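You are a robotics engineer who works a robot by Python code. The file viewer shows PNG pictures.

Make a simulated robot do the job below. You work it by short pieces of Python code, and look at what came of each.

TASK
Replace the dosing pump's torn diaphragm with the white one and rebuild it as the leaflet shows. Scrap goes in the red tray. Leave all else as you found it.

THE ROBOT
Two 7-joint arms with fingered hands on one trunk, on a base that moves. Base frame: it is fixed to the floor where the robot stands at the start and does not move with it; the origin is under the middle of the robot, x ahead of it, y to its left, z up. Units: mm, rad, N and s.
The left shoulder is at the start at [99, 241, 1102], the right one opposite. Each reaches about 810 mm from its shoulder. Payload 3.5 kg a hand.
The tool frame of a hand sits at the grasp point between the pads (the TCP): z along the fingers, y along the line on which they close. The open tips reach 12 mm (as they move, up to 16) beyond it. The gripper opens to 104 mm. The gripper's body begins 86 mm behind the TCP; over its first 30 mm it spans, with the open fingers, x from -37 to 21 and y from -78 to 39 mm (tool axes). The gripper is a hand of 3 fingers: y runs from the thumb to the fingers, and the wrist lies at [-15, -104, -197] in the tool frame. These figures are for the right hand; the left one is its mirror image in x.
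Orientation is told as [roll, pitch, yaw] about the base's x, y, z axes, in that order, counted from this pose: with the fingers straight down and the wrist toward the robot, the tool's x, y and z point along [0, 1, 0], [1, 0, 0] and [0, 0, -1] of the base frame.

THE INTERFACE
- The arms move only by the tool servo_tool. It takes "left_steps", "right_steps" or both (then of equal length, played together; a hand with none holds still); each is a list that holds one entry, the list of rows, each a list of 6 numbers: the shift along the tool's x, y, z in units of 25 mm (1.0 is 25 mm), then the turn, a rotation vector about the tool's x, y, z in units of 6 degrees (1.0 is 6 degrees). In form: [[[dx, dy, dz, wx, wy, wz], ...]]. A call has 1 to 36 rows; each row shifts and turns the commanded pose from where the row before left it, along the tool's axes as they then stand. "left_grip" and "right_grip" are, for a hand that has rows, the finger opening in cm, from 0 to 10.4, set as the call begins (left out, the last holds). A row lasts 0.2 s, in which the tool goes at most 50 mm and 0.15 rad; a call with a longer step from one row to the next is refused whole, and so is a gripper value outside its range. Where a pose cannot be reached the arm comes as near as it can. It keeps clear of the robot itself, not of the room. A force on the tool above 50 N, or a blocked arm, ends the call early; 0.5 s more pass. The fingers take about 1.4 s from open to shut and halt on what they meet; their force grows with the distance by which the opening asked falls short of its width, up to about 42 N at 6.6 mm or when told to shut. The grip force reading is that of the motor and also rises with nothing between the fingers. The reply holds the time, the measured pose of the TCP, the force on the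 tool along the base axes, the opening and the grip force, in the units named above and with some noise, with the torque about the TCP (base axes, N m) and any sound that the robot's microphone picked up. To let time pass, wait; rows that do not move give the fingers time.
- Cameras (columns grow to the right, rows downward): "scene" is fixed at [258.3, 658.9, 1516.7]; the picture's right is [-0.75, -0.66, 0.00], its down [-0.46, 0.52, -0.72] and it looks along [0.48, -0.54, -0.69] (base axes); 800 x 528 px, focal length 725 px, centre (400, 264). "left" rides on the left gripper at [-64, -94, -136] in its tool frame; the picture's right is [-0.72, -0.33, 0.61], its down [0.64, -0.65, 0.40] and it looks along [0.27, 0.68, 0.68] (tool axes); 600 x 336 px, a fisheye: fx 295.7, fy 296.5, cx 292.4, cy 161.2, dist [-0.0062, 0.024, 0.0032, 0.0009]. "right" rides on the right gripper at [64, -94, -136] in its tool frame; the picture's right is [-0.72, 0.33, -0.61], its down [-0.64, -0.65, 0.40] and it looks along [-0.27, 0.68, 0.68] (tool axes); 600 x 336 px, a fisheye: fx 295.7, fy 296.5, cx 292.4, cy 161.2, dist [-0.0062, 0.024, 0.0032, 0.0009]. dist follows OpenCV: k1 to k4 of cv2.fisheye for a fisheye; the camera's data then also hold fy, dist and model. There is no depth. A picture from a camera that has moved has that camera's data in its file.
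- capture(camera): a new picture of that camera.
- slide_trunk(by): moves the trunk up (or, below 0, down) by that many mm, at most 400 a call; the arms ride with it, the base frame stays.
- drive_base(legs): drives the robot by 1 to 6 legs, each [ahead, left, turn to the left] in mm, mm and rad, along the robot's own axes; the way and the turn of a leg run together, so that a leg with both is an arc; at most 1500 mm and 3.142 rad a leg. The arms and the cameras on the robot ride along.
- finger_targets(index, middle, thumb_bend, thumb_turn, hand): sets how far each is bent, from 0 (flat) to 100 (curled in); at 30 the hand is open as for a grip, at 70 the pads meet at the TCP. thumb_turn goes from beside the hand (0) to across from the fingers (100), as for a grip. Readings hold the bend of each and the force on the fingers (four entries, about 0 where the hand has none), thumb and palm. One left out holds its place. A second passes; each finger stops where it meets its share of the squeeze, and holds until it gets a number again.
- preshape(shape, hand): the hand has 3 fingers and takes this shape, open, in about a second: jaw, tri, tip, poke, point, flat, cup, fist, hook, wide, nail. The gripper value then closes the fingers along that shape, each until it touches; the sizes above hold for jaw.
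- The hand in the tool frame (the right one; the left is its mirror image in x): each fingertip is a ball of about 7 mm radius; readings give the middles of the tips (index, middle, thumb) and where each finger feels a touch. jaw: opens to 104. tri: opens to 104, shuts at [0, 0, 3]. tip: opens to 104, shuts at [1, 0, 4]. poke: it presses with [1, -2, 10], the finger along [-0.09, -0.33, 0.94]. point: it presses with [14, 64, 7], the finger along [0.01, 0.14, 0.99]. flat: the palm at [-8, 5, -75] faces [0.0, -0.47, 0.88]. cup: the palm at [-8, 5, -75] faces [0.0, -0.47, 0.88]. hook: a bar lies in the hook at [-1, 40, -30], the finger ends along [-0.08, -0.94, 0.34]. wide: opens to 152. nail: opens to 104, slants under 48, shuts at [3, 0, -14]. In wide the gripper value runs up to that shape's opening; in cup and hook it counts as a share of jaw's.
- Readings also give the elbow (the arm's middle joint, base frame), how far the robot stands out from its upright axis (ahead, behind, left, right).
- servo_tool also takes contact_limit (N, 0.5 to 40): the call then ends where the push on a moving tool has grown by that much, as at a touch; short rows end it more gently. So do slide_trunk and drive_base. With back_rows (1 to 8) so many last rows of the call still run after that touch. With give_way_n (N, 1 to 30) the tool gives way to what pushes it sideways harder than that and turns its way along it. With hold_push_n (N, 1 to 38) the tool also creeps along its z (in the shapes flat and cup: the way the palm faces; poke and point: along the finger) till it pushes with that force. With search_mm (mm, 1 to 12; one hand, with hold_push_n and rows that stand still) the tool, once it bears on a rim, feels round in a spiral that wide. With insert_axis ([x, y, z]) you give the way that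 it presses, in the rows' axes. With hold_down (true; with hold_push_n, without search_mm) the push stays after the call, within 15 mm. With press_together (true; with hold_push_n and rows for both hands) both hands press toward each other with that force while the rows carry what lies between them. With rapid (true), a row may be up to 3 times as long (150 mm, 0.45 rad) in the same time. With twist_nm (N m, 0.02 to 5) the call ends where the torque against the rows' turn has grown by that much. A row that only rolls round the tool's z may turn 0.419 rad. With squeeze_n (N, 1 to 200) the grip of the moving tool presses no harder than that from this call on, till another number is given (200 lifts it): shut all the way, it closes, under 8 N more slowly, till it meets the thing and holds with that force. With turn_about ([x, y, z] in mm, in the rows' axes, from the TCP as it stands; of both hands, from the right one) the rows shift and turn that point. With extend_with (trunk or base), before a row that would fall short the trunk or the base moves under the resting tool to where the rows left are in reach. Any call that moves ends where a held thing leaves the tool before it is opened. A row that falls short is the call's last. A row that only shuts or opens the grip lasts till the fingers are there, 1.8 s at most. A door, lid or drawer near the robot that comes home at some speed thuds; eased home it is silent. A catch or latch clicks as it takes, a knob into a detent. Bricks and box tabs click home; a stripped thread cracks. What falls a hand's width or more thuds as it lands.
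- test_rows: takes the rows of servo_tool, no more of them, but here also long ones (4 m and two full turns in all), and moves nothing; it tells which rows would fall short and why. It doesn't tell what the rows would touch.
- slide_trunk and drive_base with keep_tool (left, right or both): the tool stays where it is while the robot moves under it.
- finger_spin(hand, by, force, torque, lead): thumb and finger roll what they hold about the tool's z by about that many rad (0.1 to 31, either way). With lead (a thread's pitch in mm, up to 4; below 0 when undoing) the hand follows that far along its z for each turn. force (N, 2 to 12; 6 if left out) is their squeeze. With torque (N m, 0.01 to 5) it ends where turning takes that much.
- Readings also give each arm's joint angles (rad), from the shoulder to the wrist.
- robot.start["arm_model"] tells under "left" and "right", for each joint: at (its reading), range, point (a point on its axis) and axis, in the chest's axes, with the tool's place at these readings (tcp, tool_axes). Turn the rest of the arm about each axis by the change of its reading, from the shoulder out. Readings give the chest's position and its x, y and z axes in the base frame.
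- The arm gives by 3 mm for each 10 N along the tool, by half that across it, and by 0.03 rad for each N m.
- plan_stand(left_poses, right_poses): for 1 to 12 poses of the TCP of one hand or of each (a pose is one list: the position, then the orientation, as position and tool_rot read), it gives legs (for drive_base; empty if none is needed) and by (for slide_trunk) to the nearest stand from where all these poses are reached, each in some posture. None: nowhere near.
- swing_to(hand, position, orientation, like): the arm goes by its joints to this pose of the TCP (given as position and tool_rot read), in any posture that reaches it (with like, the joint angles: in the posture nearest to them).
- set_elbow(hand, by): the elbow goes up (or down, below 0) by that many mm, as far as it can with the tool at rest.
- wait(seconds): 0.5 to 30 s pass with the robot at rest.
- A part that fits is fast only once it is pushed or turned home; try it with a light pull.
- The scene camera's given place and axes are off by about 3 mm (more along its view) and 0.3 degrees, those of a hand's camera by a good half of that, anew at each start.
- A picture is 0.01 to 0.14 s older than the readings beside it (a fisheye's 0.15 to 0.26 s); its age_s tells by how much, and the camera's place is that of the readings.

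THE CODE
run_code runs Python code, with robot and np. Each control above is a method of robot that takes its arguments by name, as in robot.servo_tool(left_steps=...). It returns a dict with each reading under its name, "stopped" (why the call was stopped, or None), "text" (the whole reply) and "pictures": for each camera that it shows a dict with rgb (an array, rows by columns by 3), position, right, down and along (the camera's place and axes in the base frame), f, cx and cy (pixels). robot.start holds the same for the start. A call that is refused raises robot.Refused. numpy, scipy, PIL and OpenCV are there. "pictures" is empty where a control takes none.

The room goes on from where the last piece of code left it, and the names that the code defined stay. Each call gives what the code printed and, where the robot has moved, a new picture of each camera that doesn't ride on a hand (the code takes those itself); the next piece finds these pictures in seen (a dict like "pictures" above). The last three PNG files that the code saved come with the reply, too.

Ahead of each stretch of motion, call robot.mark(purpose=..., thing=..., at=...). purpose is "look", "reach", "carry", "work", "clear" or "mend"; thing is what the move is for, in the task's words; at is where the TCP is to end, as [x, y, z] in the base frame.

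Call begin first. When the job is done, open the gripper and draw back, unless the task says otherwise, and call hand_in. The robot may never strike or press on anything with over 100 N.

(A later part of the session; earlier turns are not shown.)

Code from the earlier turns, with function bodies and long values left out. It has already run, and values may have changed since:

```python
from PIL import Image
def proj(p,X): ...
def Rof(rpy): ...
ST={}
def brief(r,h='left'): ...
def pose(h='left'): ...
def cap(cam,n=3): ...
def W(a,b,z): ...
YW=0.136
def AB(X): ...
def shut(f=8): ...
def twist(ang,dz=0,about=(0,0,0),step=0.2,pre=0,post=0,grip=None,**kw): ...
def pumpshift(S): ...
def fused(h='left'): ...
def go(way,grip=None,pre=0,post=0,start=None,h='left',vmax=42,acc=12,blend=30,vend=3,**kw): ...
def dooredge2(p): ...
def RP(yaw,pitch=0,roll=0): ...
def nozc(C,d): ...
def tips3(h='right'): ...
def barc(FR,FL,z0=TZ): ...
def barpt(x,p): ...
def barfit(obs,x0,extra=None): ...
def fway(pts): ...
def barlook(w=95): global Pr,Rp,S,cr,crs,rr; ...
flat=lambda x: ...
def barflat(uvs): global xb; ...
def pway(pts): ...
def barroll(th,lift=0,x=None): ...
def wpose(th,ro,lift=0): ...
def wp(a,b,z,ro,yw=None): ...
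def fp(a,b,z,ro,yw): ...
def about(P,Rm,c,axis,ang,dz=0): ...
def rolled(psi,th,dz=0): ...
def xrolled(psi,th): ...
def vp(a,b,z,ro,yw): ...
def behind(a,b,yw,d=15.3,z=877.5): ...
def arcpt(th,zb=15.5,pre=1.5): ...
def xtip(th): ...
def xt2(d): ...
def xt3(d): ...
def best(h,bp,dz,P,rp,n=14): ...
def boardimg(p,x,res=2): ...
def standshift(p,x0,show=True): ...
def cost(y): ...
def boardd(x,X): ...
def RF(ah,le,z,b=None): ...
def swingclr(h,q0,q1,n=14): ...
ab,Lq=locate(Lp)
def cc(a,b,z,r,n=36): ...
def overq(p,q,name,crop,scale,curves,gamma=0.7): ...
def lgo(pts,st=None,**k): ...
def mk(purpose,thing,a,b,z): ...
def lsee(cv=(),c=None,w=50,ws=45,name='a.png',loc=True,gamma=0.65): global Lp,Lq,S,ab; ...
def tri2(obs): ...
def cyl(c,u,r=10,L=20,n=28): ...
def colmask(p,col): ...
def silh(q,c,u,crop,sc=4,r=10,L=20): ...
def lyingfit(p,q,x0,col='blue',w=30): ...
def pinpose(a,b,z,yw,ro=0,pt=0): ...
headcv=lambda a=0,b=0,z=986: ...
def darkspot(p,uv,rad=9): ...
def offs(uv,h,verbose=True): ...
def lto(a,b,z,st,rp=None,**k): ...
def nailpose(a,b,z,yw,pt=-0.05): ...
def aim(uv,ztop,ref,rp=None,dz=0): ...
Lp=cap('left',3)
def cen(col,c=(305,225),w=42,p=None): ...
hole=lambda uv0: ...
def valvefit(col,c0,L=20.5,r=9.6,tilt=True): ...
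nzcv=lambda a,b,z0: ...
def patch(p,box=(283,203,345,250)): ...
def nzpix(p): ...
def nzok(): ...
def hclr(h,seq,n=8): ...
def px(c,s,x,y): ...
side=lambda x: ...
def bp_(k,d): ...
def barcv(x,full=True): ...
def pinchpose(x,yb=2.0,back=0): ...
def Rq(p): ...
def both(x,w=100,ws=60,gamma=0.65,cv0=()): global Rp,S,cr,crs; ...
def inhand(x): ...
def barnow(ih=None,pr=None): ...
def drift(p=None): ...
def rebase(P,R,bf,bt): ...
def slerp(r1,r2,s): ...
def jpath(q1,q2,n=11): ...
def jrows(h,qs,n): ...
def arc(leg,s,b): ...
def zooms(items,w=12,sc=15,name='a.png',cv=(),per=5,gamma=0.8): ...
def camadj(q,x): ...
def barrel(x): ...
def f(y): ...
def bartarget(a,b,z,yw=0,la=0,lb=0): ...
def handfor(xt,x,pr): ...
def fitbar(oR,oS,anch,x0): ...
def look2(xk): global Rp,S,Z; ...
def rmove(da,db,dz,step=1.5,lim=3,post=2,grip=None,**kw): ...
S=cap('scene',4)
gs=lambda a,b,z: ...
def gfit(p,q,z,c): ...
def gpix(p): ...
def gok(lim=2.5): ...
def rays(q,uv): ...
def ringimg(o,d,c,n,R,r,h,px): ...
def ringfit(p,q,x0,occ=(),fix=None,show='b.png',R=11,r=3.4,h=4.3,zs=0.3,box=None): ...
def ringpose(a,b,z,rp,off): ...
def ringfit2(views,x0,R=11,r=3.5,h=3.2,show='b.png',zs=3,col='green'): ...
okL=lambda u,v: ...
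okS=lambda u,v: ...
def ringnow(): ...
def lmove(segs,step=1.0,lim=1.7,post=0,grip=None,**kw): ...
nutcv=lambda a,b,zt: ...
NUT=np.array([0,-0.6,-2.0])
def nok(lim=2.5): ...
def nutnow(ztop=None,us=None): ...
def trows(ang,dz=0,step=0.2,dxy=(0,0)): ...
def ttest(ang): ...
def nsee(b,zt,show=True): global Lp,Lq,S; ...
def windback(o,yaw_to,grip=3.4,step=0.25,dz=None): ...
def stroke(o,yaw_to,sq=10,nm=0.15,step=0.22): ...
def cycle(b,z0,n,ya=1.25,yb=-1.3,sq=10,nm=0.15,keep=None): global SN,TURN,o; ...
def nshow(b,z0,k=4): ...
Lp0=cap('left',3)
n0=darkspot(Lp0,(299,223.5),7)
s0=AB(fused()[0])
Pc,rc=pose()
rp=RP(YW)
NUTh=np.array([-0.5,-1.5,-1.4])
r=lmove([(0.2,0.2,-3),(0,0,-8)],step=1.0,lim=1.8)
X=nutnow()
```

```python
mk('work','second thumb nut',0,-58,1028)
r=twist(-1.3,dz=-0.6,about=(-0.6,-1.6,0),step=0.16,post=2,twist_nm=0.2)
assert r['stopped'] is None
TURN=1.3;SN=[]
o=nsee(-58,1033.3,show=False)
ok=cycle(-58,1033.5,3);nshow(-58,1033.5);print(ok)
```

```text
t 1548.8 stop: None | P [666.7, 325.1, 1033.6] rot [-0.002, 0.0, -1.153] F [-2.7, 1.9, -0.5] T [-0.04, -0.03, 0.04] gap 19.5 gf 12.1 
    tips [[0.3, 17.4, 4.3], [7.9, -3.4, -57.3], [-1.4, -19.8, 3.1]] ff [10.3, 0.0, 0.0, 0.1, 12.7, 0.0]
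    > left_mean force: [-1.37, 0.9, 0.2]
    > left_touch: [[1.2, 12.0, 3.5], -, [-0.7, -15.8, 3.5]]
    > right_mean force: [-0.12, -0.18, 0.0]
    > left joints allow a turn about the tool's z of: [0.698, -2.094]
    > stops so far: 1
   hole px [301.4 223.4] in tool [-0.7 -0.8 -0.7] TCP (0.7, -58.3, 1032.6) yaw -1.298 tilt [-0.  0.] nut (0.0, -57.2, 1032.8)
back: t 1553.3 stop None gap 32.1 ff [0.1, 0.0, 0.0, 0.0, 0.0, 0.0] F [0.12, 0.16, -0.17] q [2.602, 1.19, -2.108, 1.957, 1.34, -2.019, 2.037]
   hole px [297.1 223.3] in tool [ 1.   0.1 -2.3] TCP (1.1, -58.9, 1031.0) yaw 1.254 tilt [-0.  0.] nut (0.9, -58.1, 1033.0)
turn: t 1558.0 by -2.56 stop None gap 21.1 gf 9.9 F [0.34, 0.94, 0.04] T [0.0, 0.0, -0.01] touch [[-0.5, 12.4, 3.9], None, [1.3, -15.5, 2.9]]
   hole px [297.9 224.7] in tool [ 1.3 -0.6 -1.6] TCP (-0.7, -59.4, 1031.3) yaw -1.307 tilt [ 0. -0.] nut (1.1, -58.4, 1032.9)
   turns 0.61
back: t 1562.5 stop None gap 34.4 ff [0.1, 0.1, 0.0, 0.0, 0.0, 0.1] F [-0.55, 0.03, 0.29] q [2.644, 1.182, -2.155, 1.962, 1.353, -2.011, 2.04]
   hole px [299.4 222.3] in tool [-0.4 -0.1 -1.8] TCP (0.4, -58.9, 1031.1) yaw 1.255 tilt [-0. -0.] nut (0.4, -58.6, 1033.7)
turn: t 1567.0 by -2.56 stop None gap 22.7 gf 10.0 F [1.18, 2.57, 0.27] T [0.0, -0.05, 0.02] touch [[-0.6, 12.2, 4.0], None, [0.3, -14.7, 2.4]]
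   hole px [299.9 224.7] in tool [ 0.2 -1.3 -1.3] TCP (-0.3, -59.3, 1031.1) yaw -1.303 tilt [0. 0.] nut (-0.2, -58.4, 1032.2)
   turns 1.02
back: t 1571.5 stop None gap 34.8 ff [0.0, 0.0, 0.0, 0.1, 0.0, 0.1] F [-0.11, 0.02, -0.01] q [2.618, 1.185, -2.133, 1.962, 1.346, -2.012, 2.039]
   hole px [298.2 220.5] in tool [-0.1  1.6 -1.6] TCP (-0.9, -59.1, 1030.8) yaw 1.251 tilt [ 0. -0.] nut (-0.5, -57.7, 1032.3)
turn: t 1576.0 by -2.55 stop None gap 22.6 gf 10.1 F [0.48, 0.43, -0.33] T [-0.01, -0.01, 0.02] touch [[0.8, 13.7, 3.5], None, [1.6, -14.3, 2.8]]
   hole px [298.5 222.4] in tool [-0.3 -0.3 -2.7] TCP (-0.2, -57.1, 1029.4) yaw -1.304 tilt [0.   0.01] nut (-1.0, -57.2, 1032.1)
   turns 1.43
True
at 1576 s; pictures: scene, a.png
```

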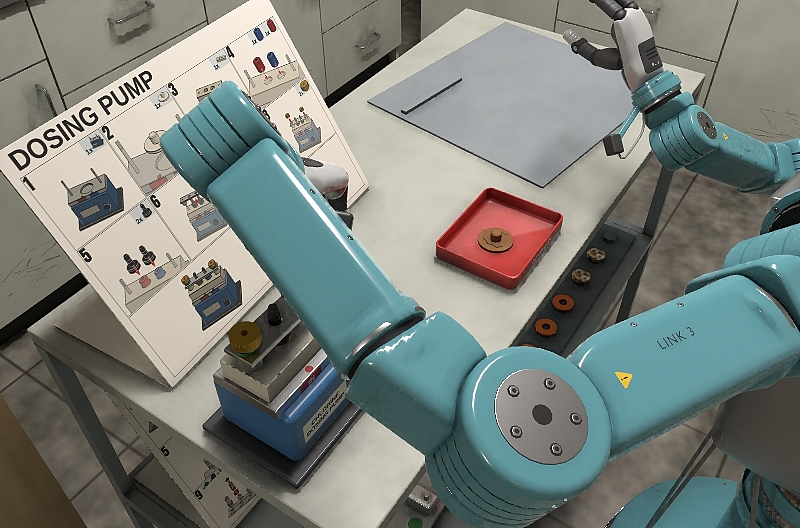

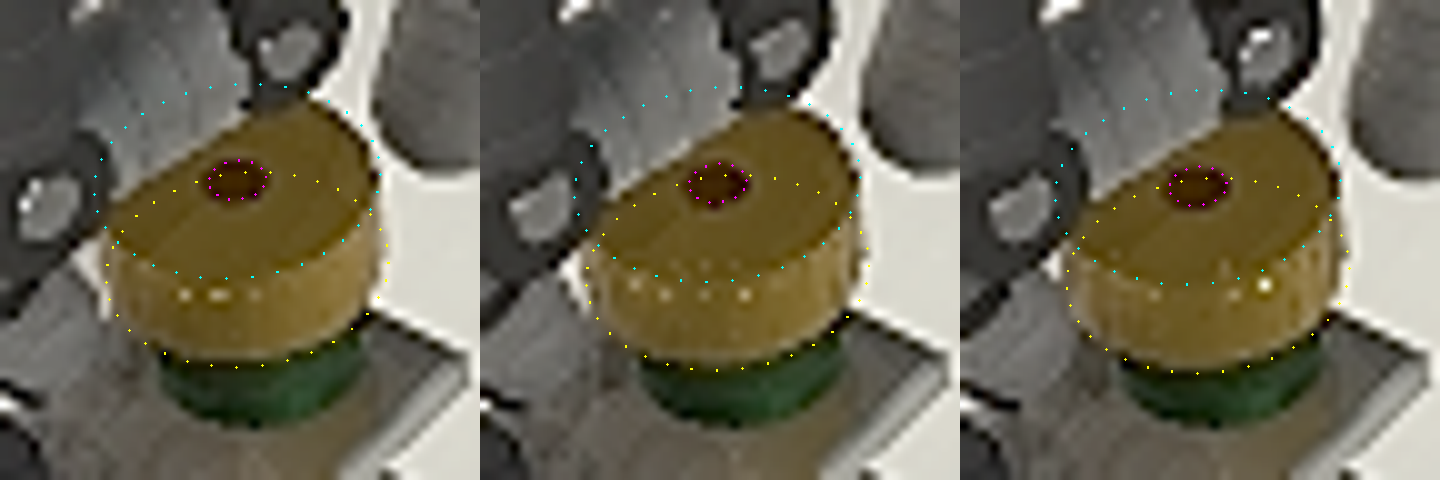

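```python
ok=cycle(-58,1033.5,6)
if ok: ok=cycle(-58,1033.5,1,nm=0.11)
nshow(-58,1033.5);print(ok)
```

```text
back: t 1580.5 stop None gap 34.0 ff [0.0, 0.1, 0.0, 0.0, 0.0, 0.1] F [-0.35, 0.7, 0.45] q [2.604, 1.201, -2.108, 1.963, 1.339, -2.023, 2.032]
   hole px [300.5 222.8] in tool [-0.3  0.  -0.6] TCP (-1.6, -57.4, 1031.5) yaw 1.254 tilt [-0.  0.] nut (-1.5, -57.9, 1032.6)
turn: t 1585.2 by -2.55 stop None gap 21.1 gf 9.4 F [3.34, 2.68, 0.39] T [0.01, -0.04, 0.03] touch [[-0.7, 13.5, 4.2], None, [-1.2, -13.9, 2.7]]
   hole px [301.5 221.2] in tool [-1.6  0.1 -1.2] TCP (2.0, -57.7, 1030.5) yaw -1.3 tilt [ 0.01 -0.01] nut (1.3, -58.3, 1031.9)
   turns 1.83
back: t 1590.6 stop None gap 32.9 ff [0.1, 0.0, 0.0, 0.0, 0.1, 0.0] F [0.51, -0.3, 0.13] q [2.608, 1.19, -2.129, 1.963, 1.34, -2.012, 2.033]
   hole px [299.5 221.3] in tool [-0.2  1.2 -0.8] TCP (-1.2, -57.9, 1030.9) yaw 1.248 tilt [ 0.01 -0.  ] nut (-0.6, -56.1, 1030.7)
turn: t 1595.3 by -2.55 stop None gap 18.2 gf 10.5 F [3.92, -0.46, 0.0] T [-0.02, 0.0, 0.02] touch [[1.6, 14.1, 4.5], None, [-0.7, -13.4, 3.5]]
   hole px [300.5 222.3] in tool [-0.6  0.1 -0.8] TCP (1.1, -58.2, 1030.4) yaw -1.3 tilt [-0.  0.] nut (0.9, -58.2, 1032.1)
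   turns 2.24
back: t 1600.5 stop None gap 34.2 ff [0.1, 0.0, 0.1, 0.0, 0.0, 0.0] F [-0.09, 0.33, 0.13] q [2.62, 1.192, -2.143, 1.967, 1.344, -2.011, 2.039]
   hole px [301.6 220.8] in tool [-1.5  0.6 -0.7] TCP (-2.8, -57.7, 1030.6) yaw 1.252 tilt [ 0.01 -0.  ] nut (-1.2, -56.0, 1031.3)
turn: t 1605.2 by -2.55 stop None gap 22.7 gf 10.4 F [3.18, 0.24, 0.19] T [0.02, 0.0, -0.02] touch [[0.2, 14.1, 3.9], None, [1.2, -13.1, 3.2]]
   hole px [299.9 220.2] in tool [-1.1  1.2 -1.5] TCP (0.8, -56.3, 1029.4) yaw -1.303 tilt [-0.  0.] nut (-0.4, -56.8, 1030.8)
   turns 2.65
back: t 1609.8 stop None gap 33.0 ff [0.0, 0.0, 0.0, 0.1, 0.0, 0.0] F [-0.13, 0.16, 0.05] q [2.611, 1.189, -2.128, 1.96, 1.346, -2.019, 2.042]
   hole px [301.2 222.1] in tool [-1.2 -0.3 -1.3] TCP (-0.6, -58.9, 1029.6) yaw 1.258 tilt [ 0.01 -0.  ] nut (0.3, -59.8, 1030.6)
turn: t 1614.6 by -2.57 stop None gap 20.6 gf 10.1 F [-0.1, 0.68, 0.14] T [0.0, -0.02, 0.04] touch [[-0.2, 13.7, 4.6], None, [0.0, -13.9, 2.5]]
   hole px [300.6 222.5] in tool [-0.7 -0.2 -1.1] TCP (1.5, -58.3, 1029.3) yaw -1.309 tilt [-0.01  0.  ] nut (0.2, -58.0, 1029.9)
   turns 3.05
back: t 1619.3 stop None gap 33.8 ff [0.0, 0.0, 0.1, 0.1, 0.1, 0.0] F [0.22, -0.12, -0.02] q [2.608, 1.185, -2.133, 1.965, 1.342, -2.009, 2.053]
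   hole px [297.4 220.6] in tool [-0.   1.2 -2.6] TCP (-0.4, -59.6, 1027.8) yaw 1.257 tilt [-0. -0.] nut (0.3, -58.8, 1029.9)
turn: t 1624.2 by -2.56 stop None gap 24.1 gf 10.3 F [-2.83, -0.56, 0.29] T [0.01, 0.02, 0.03] touch [[-1.0, 13.9, 3.7], None, [0.4, -13.7, 2.4]]
   hole px [298.6 222.3] in tool [ 0.1  0.2 -2. ] TCP (-0.2, -58.1, 1028.1) yaw -1.308 tilt [-0. -0.] nut (-0.9, -58.4, 1029.8)
   turns 3.46
back: t 1628.6 stop None gap 34.6 ff [0.1, 0.0, 0.0, 0.0, 0.1, 0.1] F [-0.67, -0.08, -0.09] q [2.585, 1.196, -2.11, 1.967, 1.326, -2.016, 2.046]
   hole px [301.2 223.5] in tool [-0.3 -0.4 -0.1] TCP (-0.4, -58.0, 1029.9) yaw 1.257 tilt [-0.   -0.01] nut (0.2, -58.3, 1029.8)
turn: t 1633.3 by -2.56 stop None gap 24.7 gf 9.8 F [0.05, 0.77, 0.3] T [-0.01, -0.01, 0.02] touch [[-1.0, 13.4, 4.3], None, [0.5, -14.9, 2.6]]
   hole px [300.8 223.6] in tool [-0.5 -0.9 -1.1] TCP (1.2, -59.0, 1028.5) yaw -1.306 tilt [0.01 0.01] nut (0.3, -57.8, 1029.7)
   turns 3.87
back: t 1638.0 stop None gap 34.8 ff [0.0, 0.1, 0.0, 0.1, 0.0, 0.1] F [-0.11, 0.14, -0.07] q [2.571, 1.197, -2.1, 1.963, 1.332, -2.012, 2.042]
   hole px [297.  221.8] in tool [ 1.   1.5 -1.6] TCP (-0.1, -59.2, 1028.0) yaw 1.253 tilt [0. 0.] nut (-0.2, -57.7, 1030.1)
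turn: t 1642.9 by -2.55 stop None gap 23.2 gf 10.2 F [1.83, -1.45, 1.31] T [-0.01, -0.03, 0.05] touch [[0.3, 14.0, 4.5], None, [0.3, -12.2, 2.9]]
   hole px [297.1 222.3] in tool [ 0.9  0.9 -1.9] TCP (-0.8, -57.4, 1027.3) yaw -1.296 tilt [-0.01 -0.  ] nut (0.7, -57.7, 1029.6)
   turns 4.28
True
at 1643 s; pictures: scene, a.png
```

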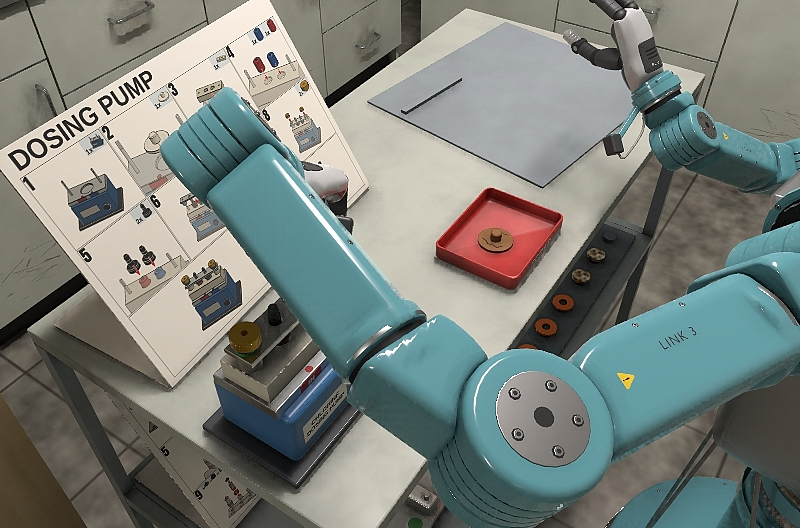

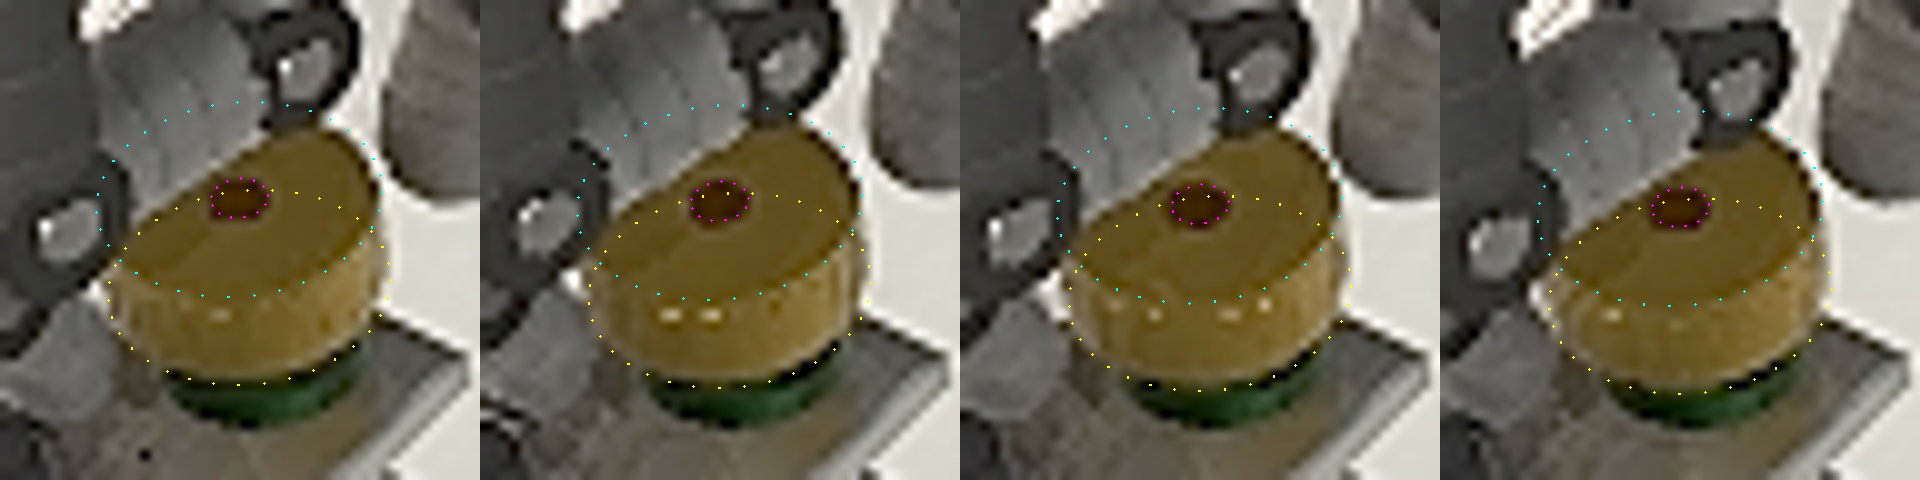

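```python
r=brief(robot.servo_tool(left_steps=[[[0]*6]],left_grip=3.4))
P,rp=fused()
r=go([(P+[0,0,15],rp),(W(0,-58,1050),RP(YW+0.55))],vmax=45,acc=10,vend=3,blend=8)
assert r['stopped'] is None
r=brief(robot.preshape(shape='tri',hand='left'))
r=brief(robot.servo_tool(left_steps=[[[0]*6]],left_grip=3.8))
print(r['left_fingertips'])
lsee(nutcv(0,-58,1029.3),c=(0,-58,1030),w=70,ws=36,loc=False)
```

```text
t 1644.4 stop: None | P [665.4, 326.0, 1028.0] rot [-0.005, -0.002, -1.151] F [0.7, 0.5, 0.2] T [-0.01, 0.0, -0.01] gap 31.4 gf 0.1 
    tips [[0.7, 24.6, 3.7], [9.5, -5.2, -49.3], [0.7, -24.5, 2.2]] ff [0.0, 0.1, 0.0, 0.0, 0.0, 0.0]
    > left_mean force: [0.5, -0.69, 0.24]
    > right_mean force: [-0.03, -0.3, 0.07]
    > left joints allow a turn about the tool's z of: [1.222, -3.491]
    > stops so far: 1
t 1648.7 stop: None | P [666.5, 326.3, 1051.1] rot [-0.002, -0.004, 0.688] F [-0.3, -0.2, 0.2] T [-0.03, 0.0, 0.02] gap 31.3 gf 0.0 
    tips [[0.7, 24.6, 3.7], [9.1, -4.2, -46.8], [0.7, -24.5, 2.2]] ff [0.0, 0.1, 0.1, 0.1, 0.0, 0.0]
    > left joints allow a turn about the tool's z of: [2.967, -1.571]
    > stops so far: 1
    rows 19 camP [ 664.2  323.8 1049.5] [-0.0021, -0.0025, 0.6878] q [2.454, 1.452, -1.77, 2.096, 1.216, -1.794, 1.278] elbow [372.3, 434.1, 1144.0]
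t 1649.6 stop: None | P [666.5, 326.2, 1051.1] rot [-0.002, -0.002, 0.688] F [-0.4, 0.2, -0.6] T [0.01, 0.01, -0.03] gap 92.2 gf 0.0 
    tips [[-7.3, 57.4, 2.5], [9.9, 52.2, 4.1], [0.0, -58.6, 2.3]] ff [0.0, 0.1, 0.0, 0.1, 0.0, 0.0]
    > stops so far: 1
t 1651.6 stop: None | P [666.5, 326.2, 1051.1] rot [-0.002, -0.004, 0.688] F [-0.6, -1.0, 0.0] T [0.0, -0.01, 0.05] gap 39.0 gf 0.1 
    tips [[-7.7, 26.0, 3.8], [9.2, 27.1, 4.2], [0.3, -27.5, 3.3]] ff [0.1, 0.1, 0.1, 0.1, 0.0, 0.1]
    > left_mean force: [0.04, 0.11, -0.01]
    > right_mean force: [-0.17, 0.16, -0.01]
    > left joints allow a turn about the tool's z of: [2.967, -1.571]
    > stops so far: 1
[[-7.7, 26.0, 3.8], [9.2, 27.1, 4.2], [0.3, -27.5, 3.3]]
cam TCP [  -1.5  -58.4 1049.5] fused (-0.5, -58.1, 1050.1)
    tips [(24.8, -51.6, 1045.8), (17.0, -36.5, 1045.3), (-25.2, -72.3, 1046.1)]
    crop (248, 158, 388, 298) 5.428571428571429 (287, 220, 359, 292) 10.555555555555555
at 1652 s; pictures: scene, a.png
```

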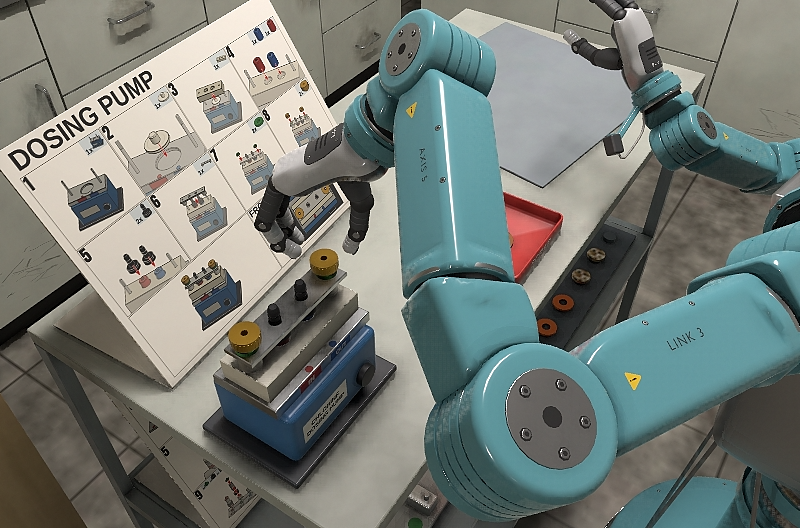

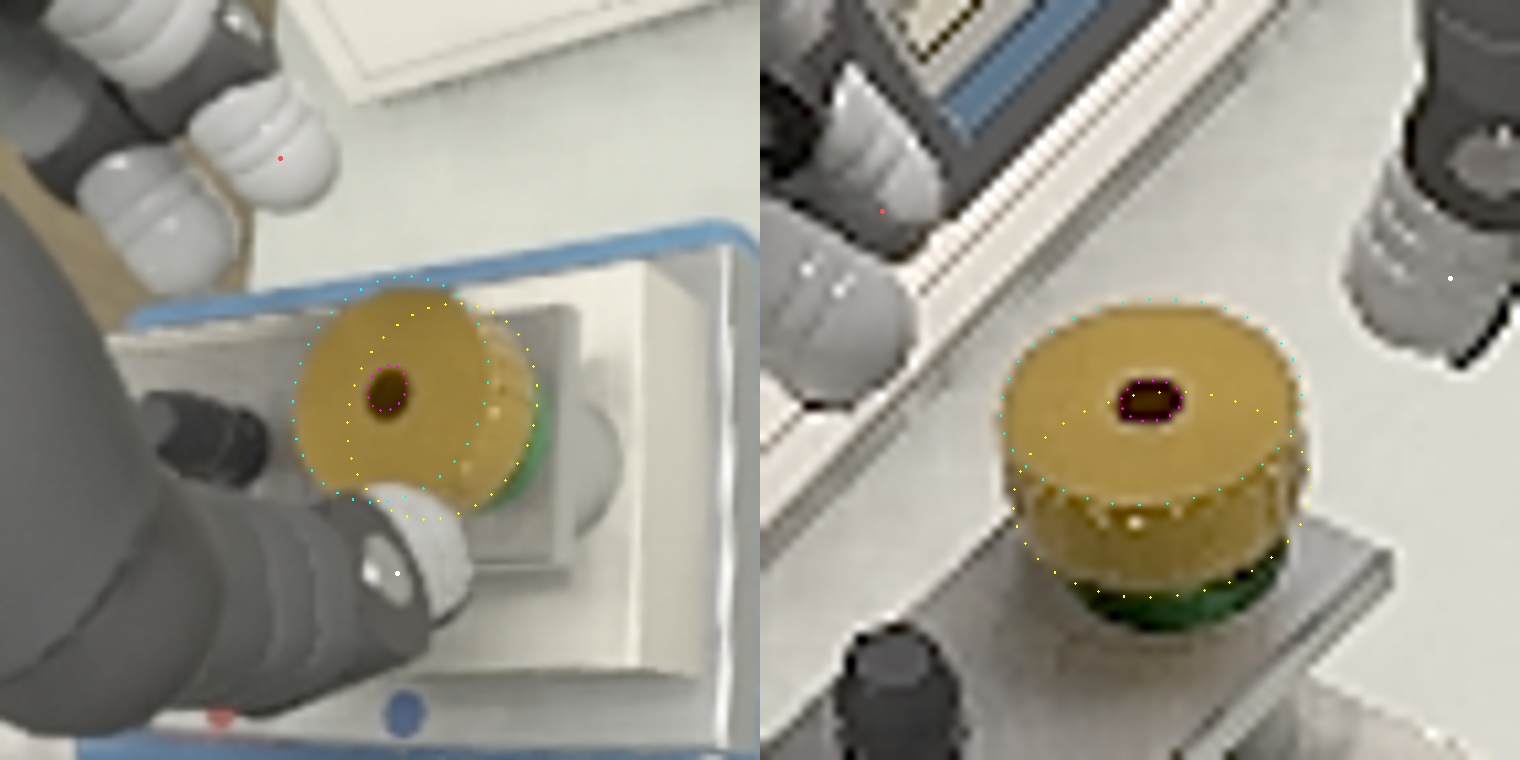

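```python
NC=np.array([0.7,0.6,-1.8])
uv=darkspot(Lp,proj(Lq,W(0,-58,1029.3))[0],6)
tg,rp,st=aim(uv,1029.0,NC,rp=RP(YW+0.55))
r=go([(tg+[0,0,12],rp),(tg,rp)],start=st,vmax=8,acc=4,vend=2,post=2,blend=5,contact_limit=4)
o=nsee(-58,1029.3)
```

```text
part (-0.9, -58.1, 1029.0) move [  0.4  -0.6 -22.3]
t 1653.3 stop: None | P [666.2, 324.0, 1026.7] rot [-0.002, 0.0, 0.696] F [0.5, 0.1, 1.0] T [-0.02, 0.0, 0.02] gap 38.7 gf 0.1 
    tips [[-7.7, 26.0, 3.8], [9.2, 27.1, 4.2], [0.3, -27.5, 3.3]] ff [0.0, 0.0, 0.0, 0.0, 0.1, 0.0]
    > left_mean force: [0.23, -0.03, 0.02]
    > right_mean force: [0.17, 0.47, -0.07]
    > left joints allow a turn about the tool's z of: [3.142, -1.745]
    > stops so far: 1
    rows 5 camP [ 663.4  323.  1026.4] [-0.001, -0.0022, 0.6957] q [2.405, 1.478, -1.789, 2.135, 1.18, -1.756, 1.316] elbow [369.9, 439.5, 1137.9]
   hole px [297.2 221. ] in tool [-0.   0.8 -3. ] TCP (-1.3, -59.4, 1026.3) yaw 0.552 tilt [-0. -0.] nut (-1.7, -58.6, 1029.4)
at 1653 s; pictures: scene, a.png
```

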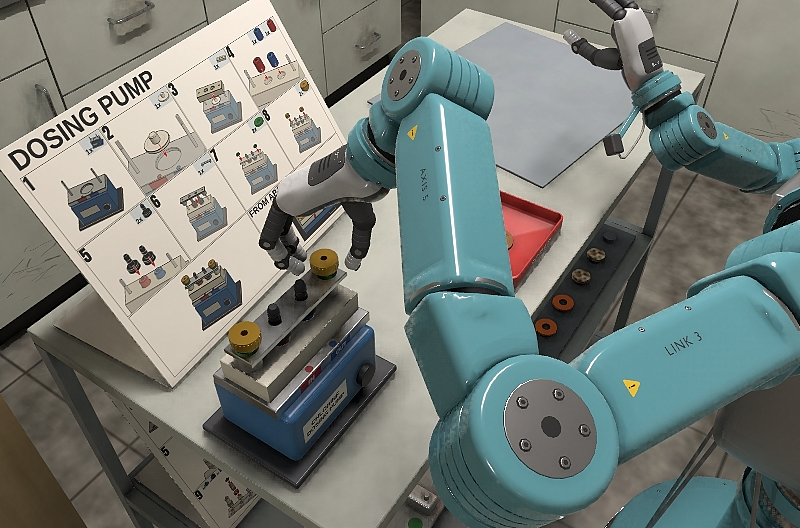

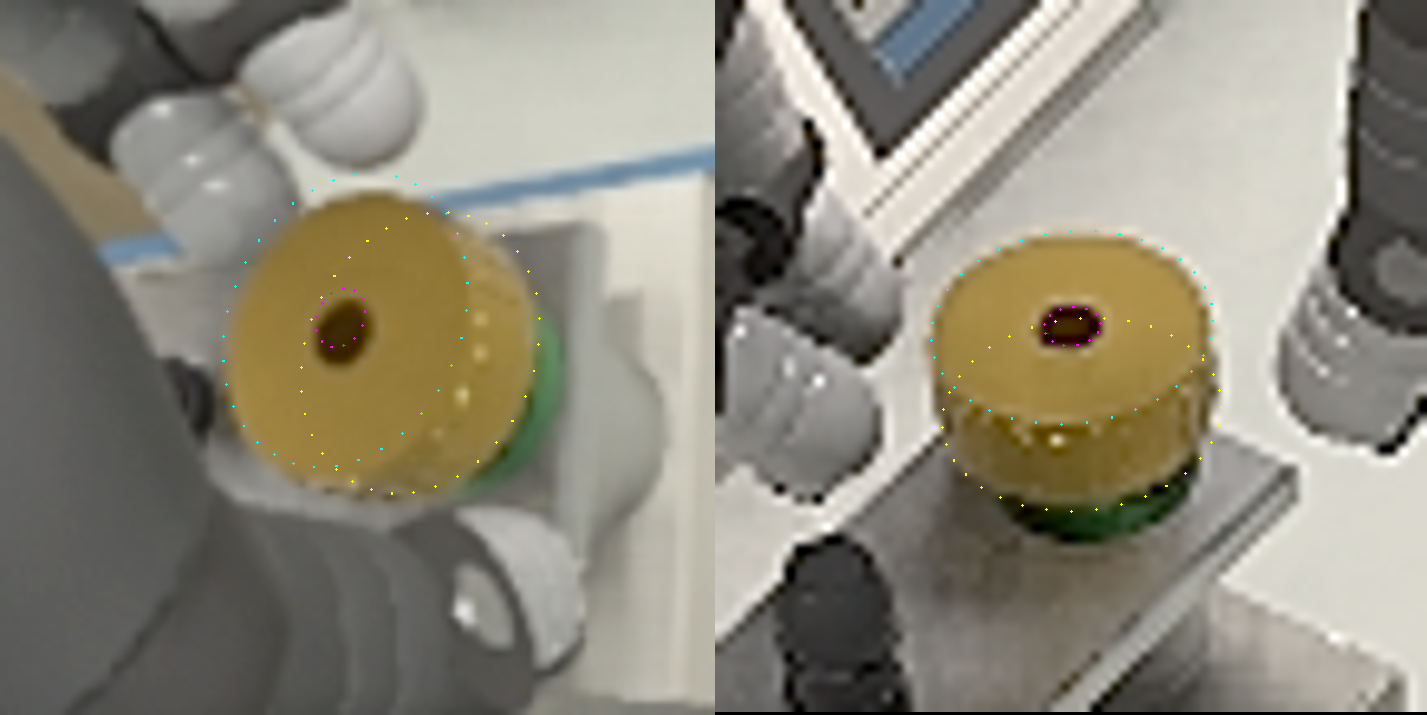

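```python
r,t_=stroke((0.4,1.0),-1.15,sq=20,nm=0.22,step=0.09)
print(r['left_fingertips'],r['left_finger forces'])
o=nsee(-58,1029.2)
```

```text
turn: t 1661.3 by -1.41 stop stopped in row 18 (left hand): the torque grew by the amount asked; the commanded pose is now the measured one gap 18.9 gf 20.4 F [2.2, 0.9, 0.9] T [-0.02, -0.03, 0.3] touch [[-7.9, 12.5, 3.9], [7.2, 12.6, 3.6], [0.0, -12.8, 1.3]]
[[-9.4, 15.6, 3.3], [8.0, 14.6, 3.7], [-0.2, -17.3, 2.1]] [10.0, 12.2, 0.1, 0.1, 19.3, 0.0]
   hole px [298.6 221. ] in tool [-0.4  0.9 -2.1] TCP (0.7, -57.6, 1027.1) yaw -0.859 tilt [ 0. -0.] nut (1.0, -57.6, 1029.2)
at 1661 s; pictures: scene, a.png
```

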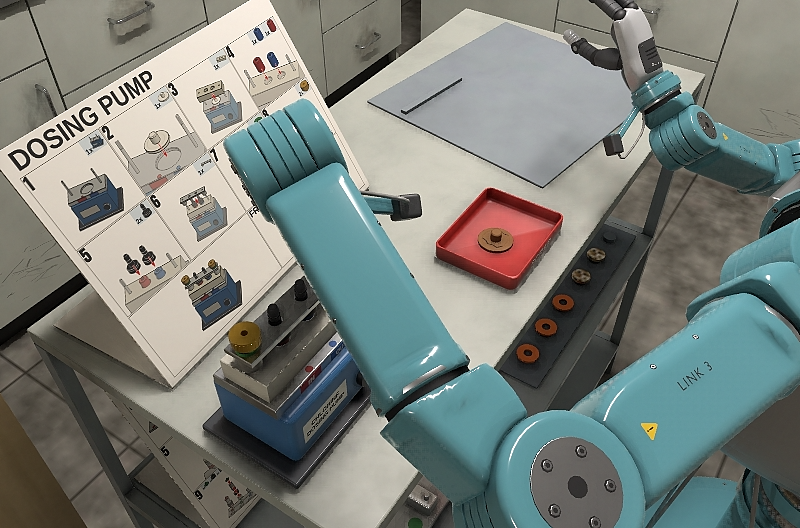

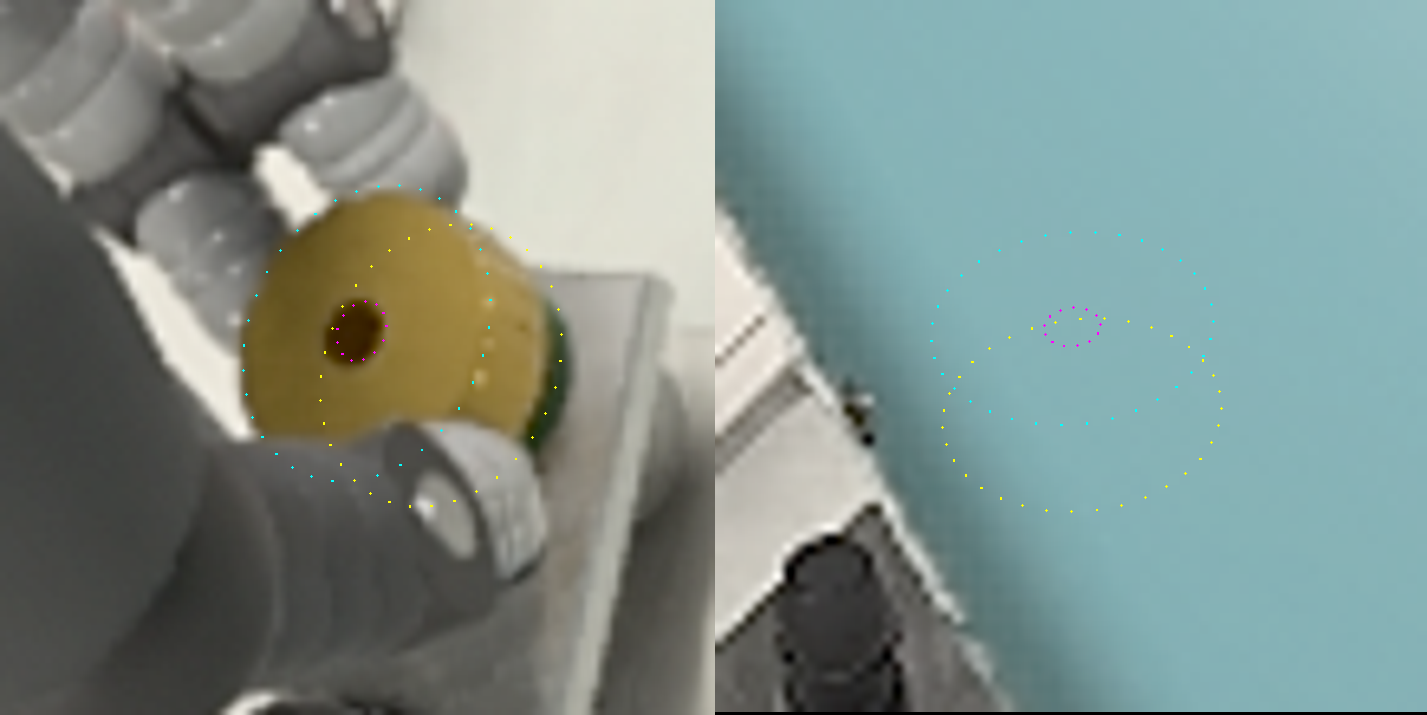

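```python
r=brief(robot.servo_tool(left_steps=[[[0]*6]],left_grip=3.8))
assert r['left_finger_gap']>33
P,rp=fused();mk('reach','left thumb nut',-0.5,57.3,1027.5)
r=go([(P+[0,0,18],rp),(W(0,-45,1056),RP(YW-0.7)),(W(-0.5,50,1056),RP(YW+0.2)),(W(-0.6,57.3,1048),RP(YW+0.3))],vmax=34,acc=9,vend=3,blend=[8,20,6],post=2)
lsee(nutcv(0,58,1029.3),c=(0,58,1030),w=70,ws=36)
try: pumpshift(S)
except Exception as e: print(e)
```

```text
t 1662.6 stop: None | P [665.5, 325.1, 1027.9] rot [0.003, -0.004, -0.722] F [0.1, -0.7, 1.2] T [0.03, 0.01, 0.01] gap 38.0 gf 0.0 
    tips [[-8.4, 26.2, 3.3], [8.1, 26.4, 4.4], [-0.1, -27.3, 2.9]] ff [0.0, 0.0, 0.0, 0.0, 0.0, 0.0]
    > left_mean force: [0.82, 0.65, 0.06]
    > right_mean force: [0.06, 0.12, -0.18]
    > left joints allow a turn about the tool's z of: [1.745, -3.142]
    > stops so far: 1
t 1666.3 stop: None | P [650.4, 440.3, 1048.1] rot [0.0, -0.002, 0.446] F [1.1, -0.5, -0.2] T [-0.01, -0.01, 0.03] gap 38.0 gf 0.3 
    tips [[-8.4, 26.2, 3.3], [8.1, 26.4, 4.4], [-0.1, -27.3, 2.9]] ff [0.0, 0.0, 0.0, 0.0, 0.0, 0.0]
    > left_mean force: [-0.16, 0.2, -0.31]
    > right_mean force: [0.06, -0.17, -0.08]
    > left joints allow a turn about the tool's z of: [1.92, -0.873]
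    > stops so far: 1
    rows 16 camP [ 647.8  440.5 1047.5] [-0.0009, -0.003, 0.4466] q [2.271, 1.698, -1.501, 1.852, 1.264, -1.59, 0.602] elbow [310.8, 444.7, 1100.8]
    red (array([417.7 , 275.02]), 74)    blue (array([465.4 , 257.94]), 78)
    shift [ 1.53 -0.98  0.51] res [-0.08 -0.11  0.1   0.06] TCP a,b,z [   0.42   58.33 1048.04] yaw 0.3024
    tips [(27.9, 58.1, 1044.8), (23.2, 73.9, 1043.7), (-25.6, 50.1, 1045.1)]
    crop (247, 160, 387, 300) 5.428571428571429 (207, 296, 279, 368) 10.555555555555555
pump shift [-0.85  0.91] turn 0.008 n 1 res [ 0. -0.]
at 1666 s; pictures: scene, a.png
```

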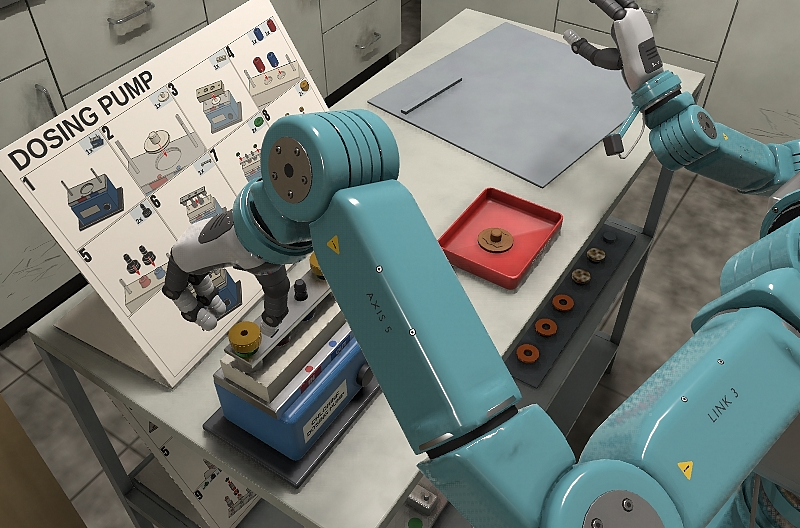

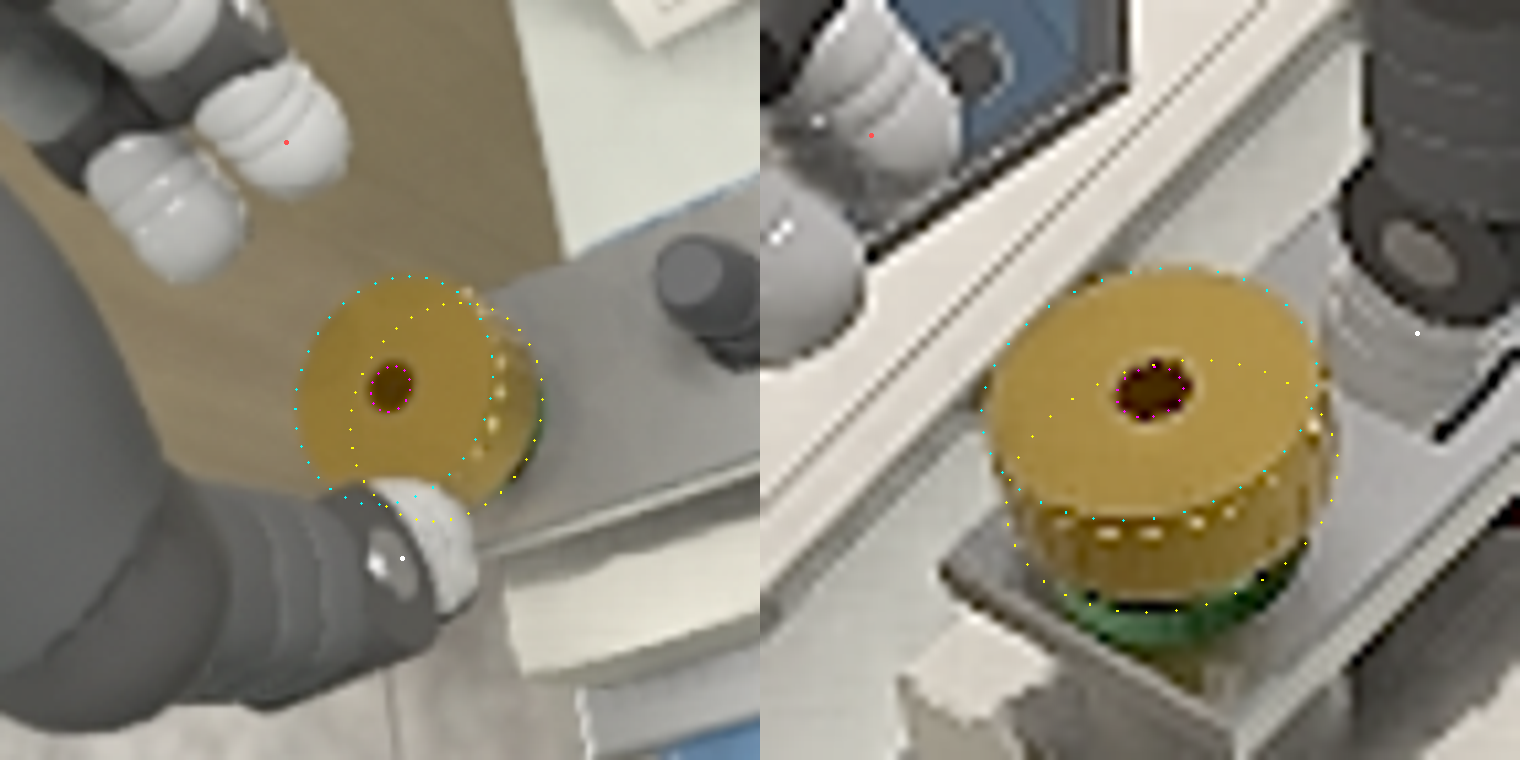

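```python
rp=RP(YW+0.3);tg=W(0,58,1029.3)-Rof(rp)@np.array([0.2,0.8,-2.0])
r=go([(tg+[0,0,11],rp),(tg,rp)],start=(W(*ab),fused()[1]),vmax=8,acc=4,vend=2,post=2,blend=5,contact_limit=4)
o=nsee(58,1029.3,show=False)
assert r['stopped'] is None and np.abs(o[:2]-[0.2,0.8]).max()<2
r,t_=stroke((0.5*o[0],0.5*o[1]+0.5),-1.0,sq=20,nm=0.22,step=0.07)
print(r['left_fingertips'],r['left_finger forces'])
o=nsee(58,1029.2)
```

```text
t 1667.8 stop: None | P [647.3, 439.5, 1027.2] rot [0.0, -0.002, 0.446] F [-0.6, -0.9, 0.6] T [0.05, 0.0, 0.03] gap 38.0 gf 0.0 
    tips [[-8.4, 26.2, 3.3], [8.1, 26.4, 4.4], [-0.1, -27.3, 2.9]] ff [0.1, 0.1, 0.0, 0.1, 0.0, 0.0]
    > left_mean force: [0.19, 0.12, -0.09]
    > right_mean force: [0.03, -0.19, 0.23]
    > left joints allow a turn about the tool's z of: [1.92, -0.873]
    > stops so far: 1
    rows 4 camP [ 647.2  437.5 1026.8] [-0.0007, -0.0021, 0.4455] q [2.246, 1.738, -1.525, 1.897, 1.255, -1.543, 0.621] elbow [300.9, 444.9, 1091.0]
   hole px [296.6 219.8] in tool [ 0.2  2.1 -2.6] TCP (-2.1, 56.9, 1026.7) yaw 0.302 tilt [-0. -0.] nut (0.0, 57.5, 1029.3)
turn: t 1675.1 by -0.93 stop stopped in row 16 (left hand): the torque grew by the amount asked; the commanded pose is now the measured one gap 19.4 gf 20.3 F [-0.5, -0.8, 0.5] T [-0.03, -0.02, 0.19] touch [[-7.2, 13.3, 3.2], [7.1, 12.4, 3.3], [-0.2, -12.9, 3.5]]
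[[-8.2, 16.6, 3.7], [9.2, 16.8, 3.9], [-1.1, -16.0, 2.1]] [13.0, 11.5, 0.0, 0.0, 20.4, 0.1]
   hole px [298.5 220.2] in tool [-0.8  1.  -2.7] TCP (-0.6, 59.0, 1026.5) yaw -0.626 tilt [ 0. -0.] nut (-0.9, 56.7, 1028.8)
at 1675 s; pictures: scene, a.png
```

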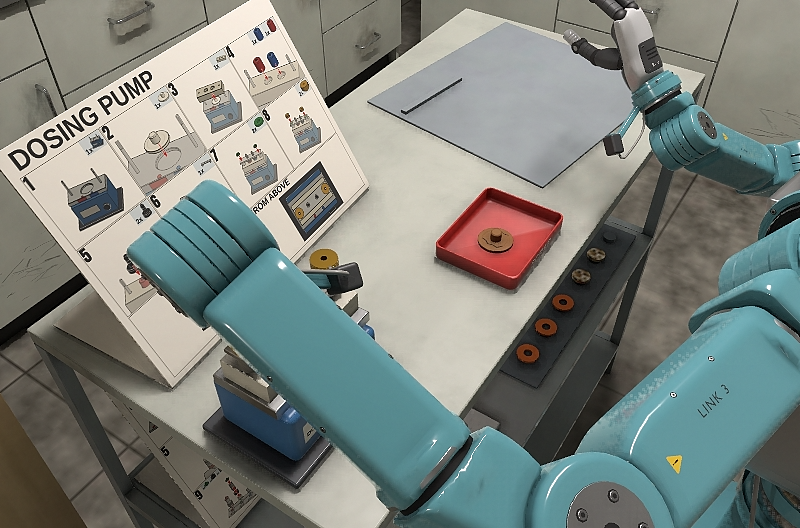

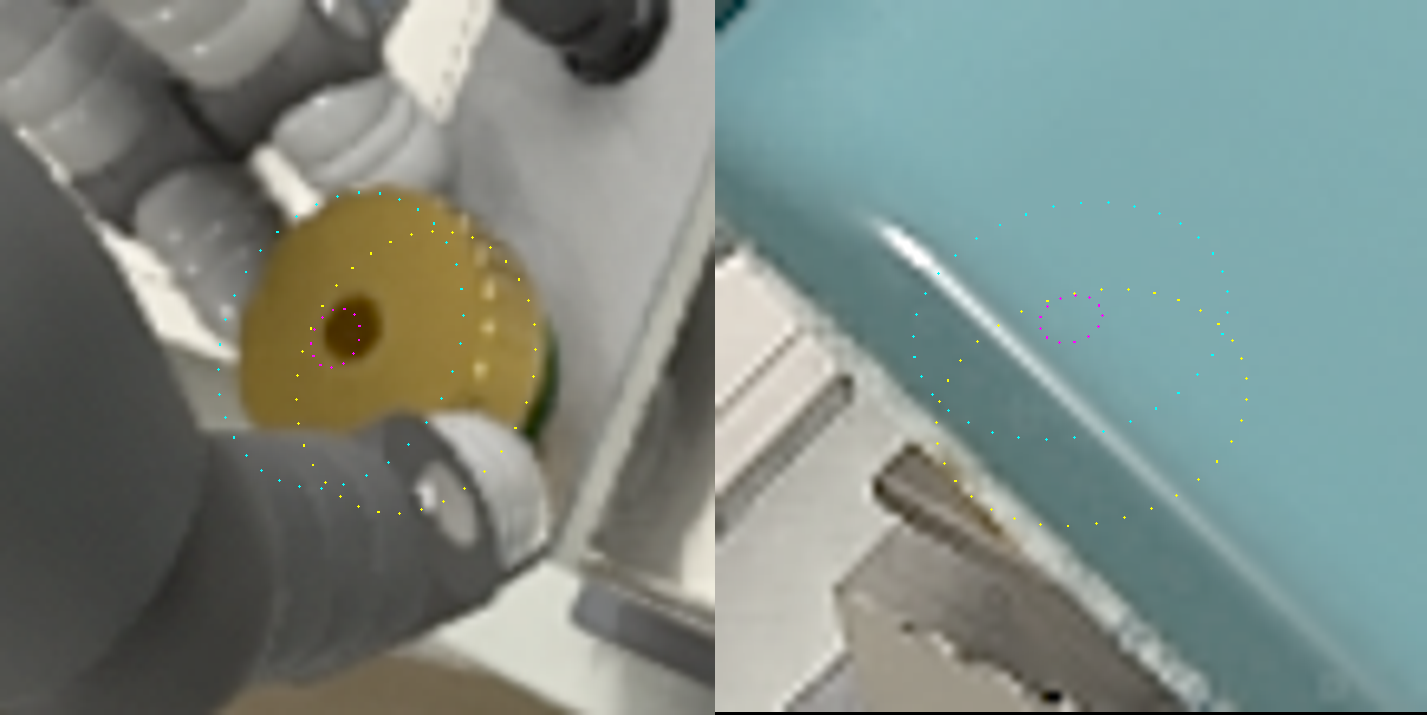

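```python
print(robot.wait(seconds=0.5)['left_ft_torque'])
y0=ST['left_tool_rot'][2]
r=robot.servo_tool(left_steps=[trows(-0.3,step=0.04)+[[0]*6]*2],turn_about=[-0.3,1.0,0.],twist_nm=0.10);brief(r);print('turned',r['left_tool_rot'][2]-y0)
```

```text
[0.01, -0.06, 0.23]
t 1678.5 stop: None | P [651.3, 445.4, 1026.8] rot [0.011, -0.01, -0.78] F [6.0, 5.6, 0.9] T [0.02, -0.05, 0.22] gap 17.1 gf 19.8 
    tips [[-7.1, 18.9, 6.4], [8.9, 13.4, 3.3], [-0.2, -16.3, 2.3]] ff [15.7, 12.1, 0.0, 0.0, 19.1, 0.1]
    > left_mean force: [7.36, 6.22, 1.05]
    > left_touch: [[-6.5, 15.4, 5.1], [4.6, 12.2, 3.0], [-0.4, -12.3, 3.5]]
    > right_mean force: [0.35, -0.19, 0.23]
    > left joints allow a turn about the tool's z of: [0.698, -2.094]
    > stops so far: 1
turned -0.30000000000000004
at 1679 s; pictures: scene
```

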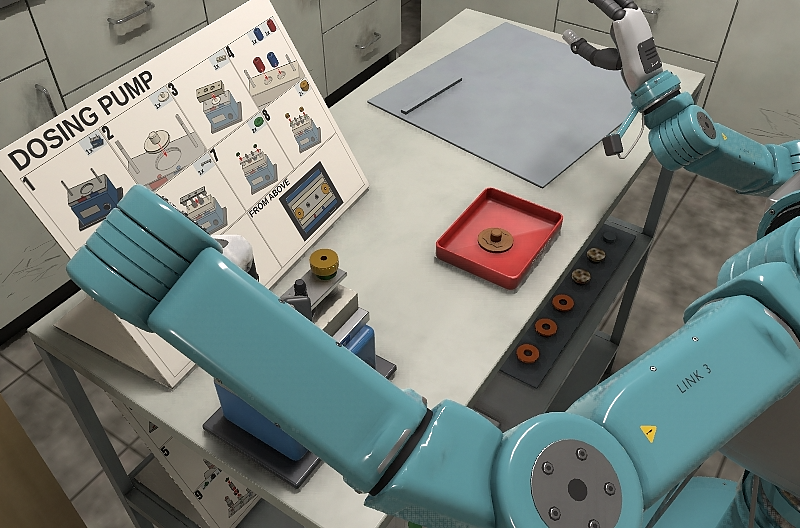

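```python
mk('clear','thumb nuts',-40,75,1100)
r=brief(robot.servo_tool(left_steps=[[[0]*6]],left_grip=4.5))
assert r['left_finger_gap']>38
P,rp=fused();print(AB(P))
r=go([(P+[0,0,30],rp),(W(-25,60,1095),RP(YW-0.2))],vmax=30,acc=8,vend=3,blend=12,post=2)
Lp=cap('left',4);S=cap('scene',4)
try: pumpshift(S)
except Exception as e: print(e)
Image.fromarray((255*(Lp['rgb']/255.)**0.75).astype(np.uint8)).resize((1500,840),Image.LANCZOS).save('l.png')
print(dooredge2(S)[[1,2,3,4,6,7]])
```

```text
t 1680.8 stop: None | P [651.5, 445.6, 1027.0] rot [0.01, -0.013, -0.776] F [-0.2, -0.2, -0.1] T [-0.01, 0.02, 0.0] gap 44.6 gf 0.0 
    tips [[-7.5, 30.0, 4.3], [9.7, 30.2, 3.9], [0.3, -29.8, 3.2]] ff [0.0, 0.0, 0.1, 0.0, 0.0, 0.0]
    > left_mean force: [0.36, 0.41, -0.15]
    > right_mean force: [-0.06, 0.05, -0.12]
    > left joints allow a turn about the tool's z of: [0.698, -2.094]
    > stops so far: 1
(2.6, 62.7, 1026.4)
t 1683.8 stop: None | P [622.3, 436.6, 1096.8] rot [0.003, 0.005, -0.069] F [0.3, -0.5, -0.7] T [0.01, -0.03, 0.02] gap 44.9 gf 0.1 
    tips [[-7.5, 30.0, 4.3], [9.7, 30.2, 3.9], [0.3, -29.8, 3.2]] ff [0.0, 0.0, 0.0, 0.0, 0.1, 0.1]
    > left_mean force: [-0.04, -0.05, -0.12]
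    > right_mean force: [-0.09, -0.12, -0.1]
    > left joints allow a turn about the tool's z of: [1.047, -0.873]
    > stops so far: 1
    rows 13 camP [ 621.9  433.5 1095.5] [0.0021, 0.0064, -0.071] q [2.33, 1.679, -1.353, 1.67, 1.576, -1.682, 0.009] elbow [316.2, 448.0, 1104.9]
pump shift [-1.11  0.54] turn 0.0054 n 2 res [-0.08 -0.01  0.08  0.01]
[ 4.2 17.3 30.3 43.3 69.4 82.5]
at 1684 s; pictures: scene, l.png
```

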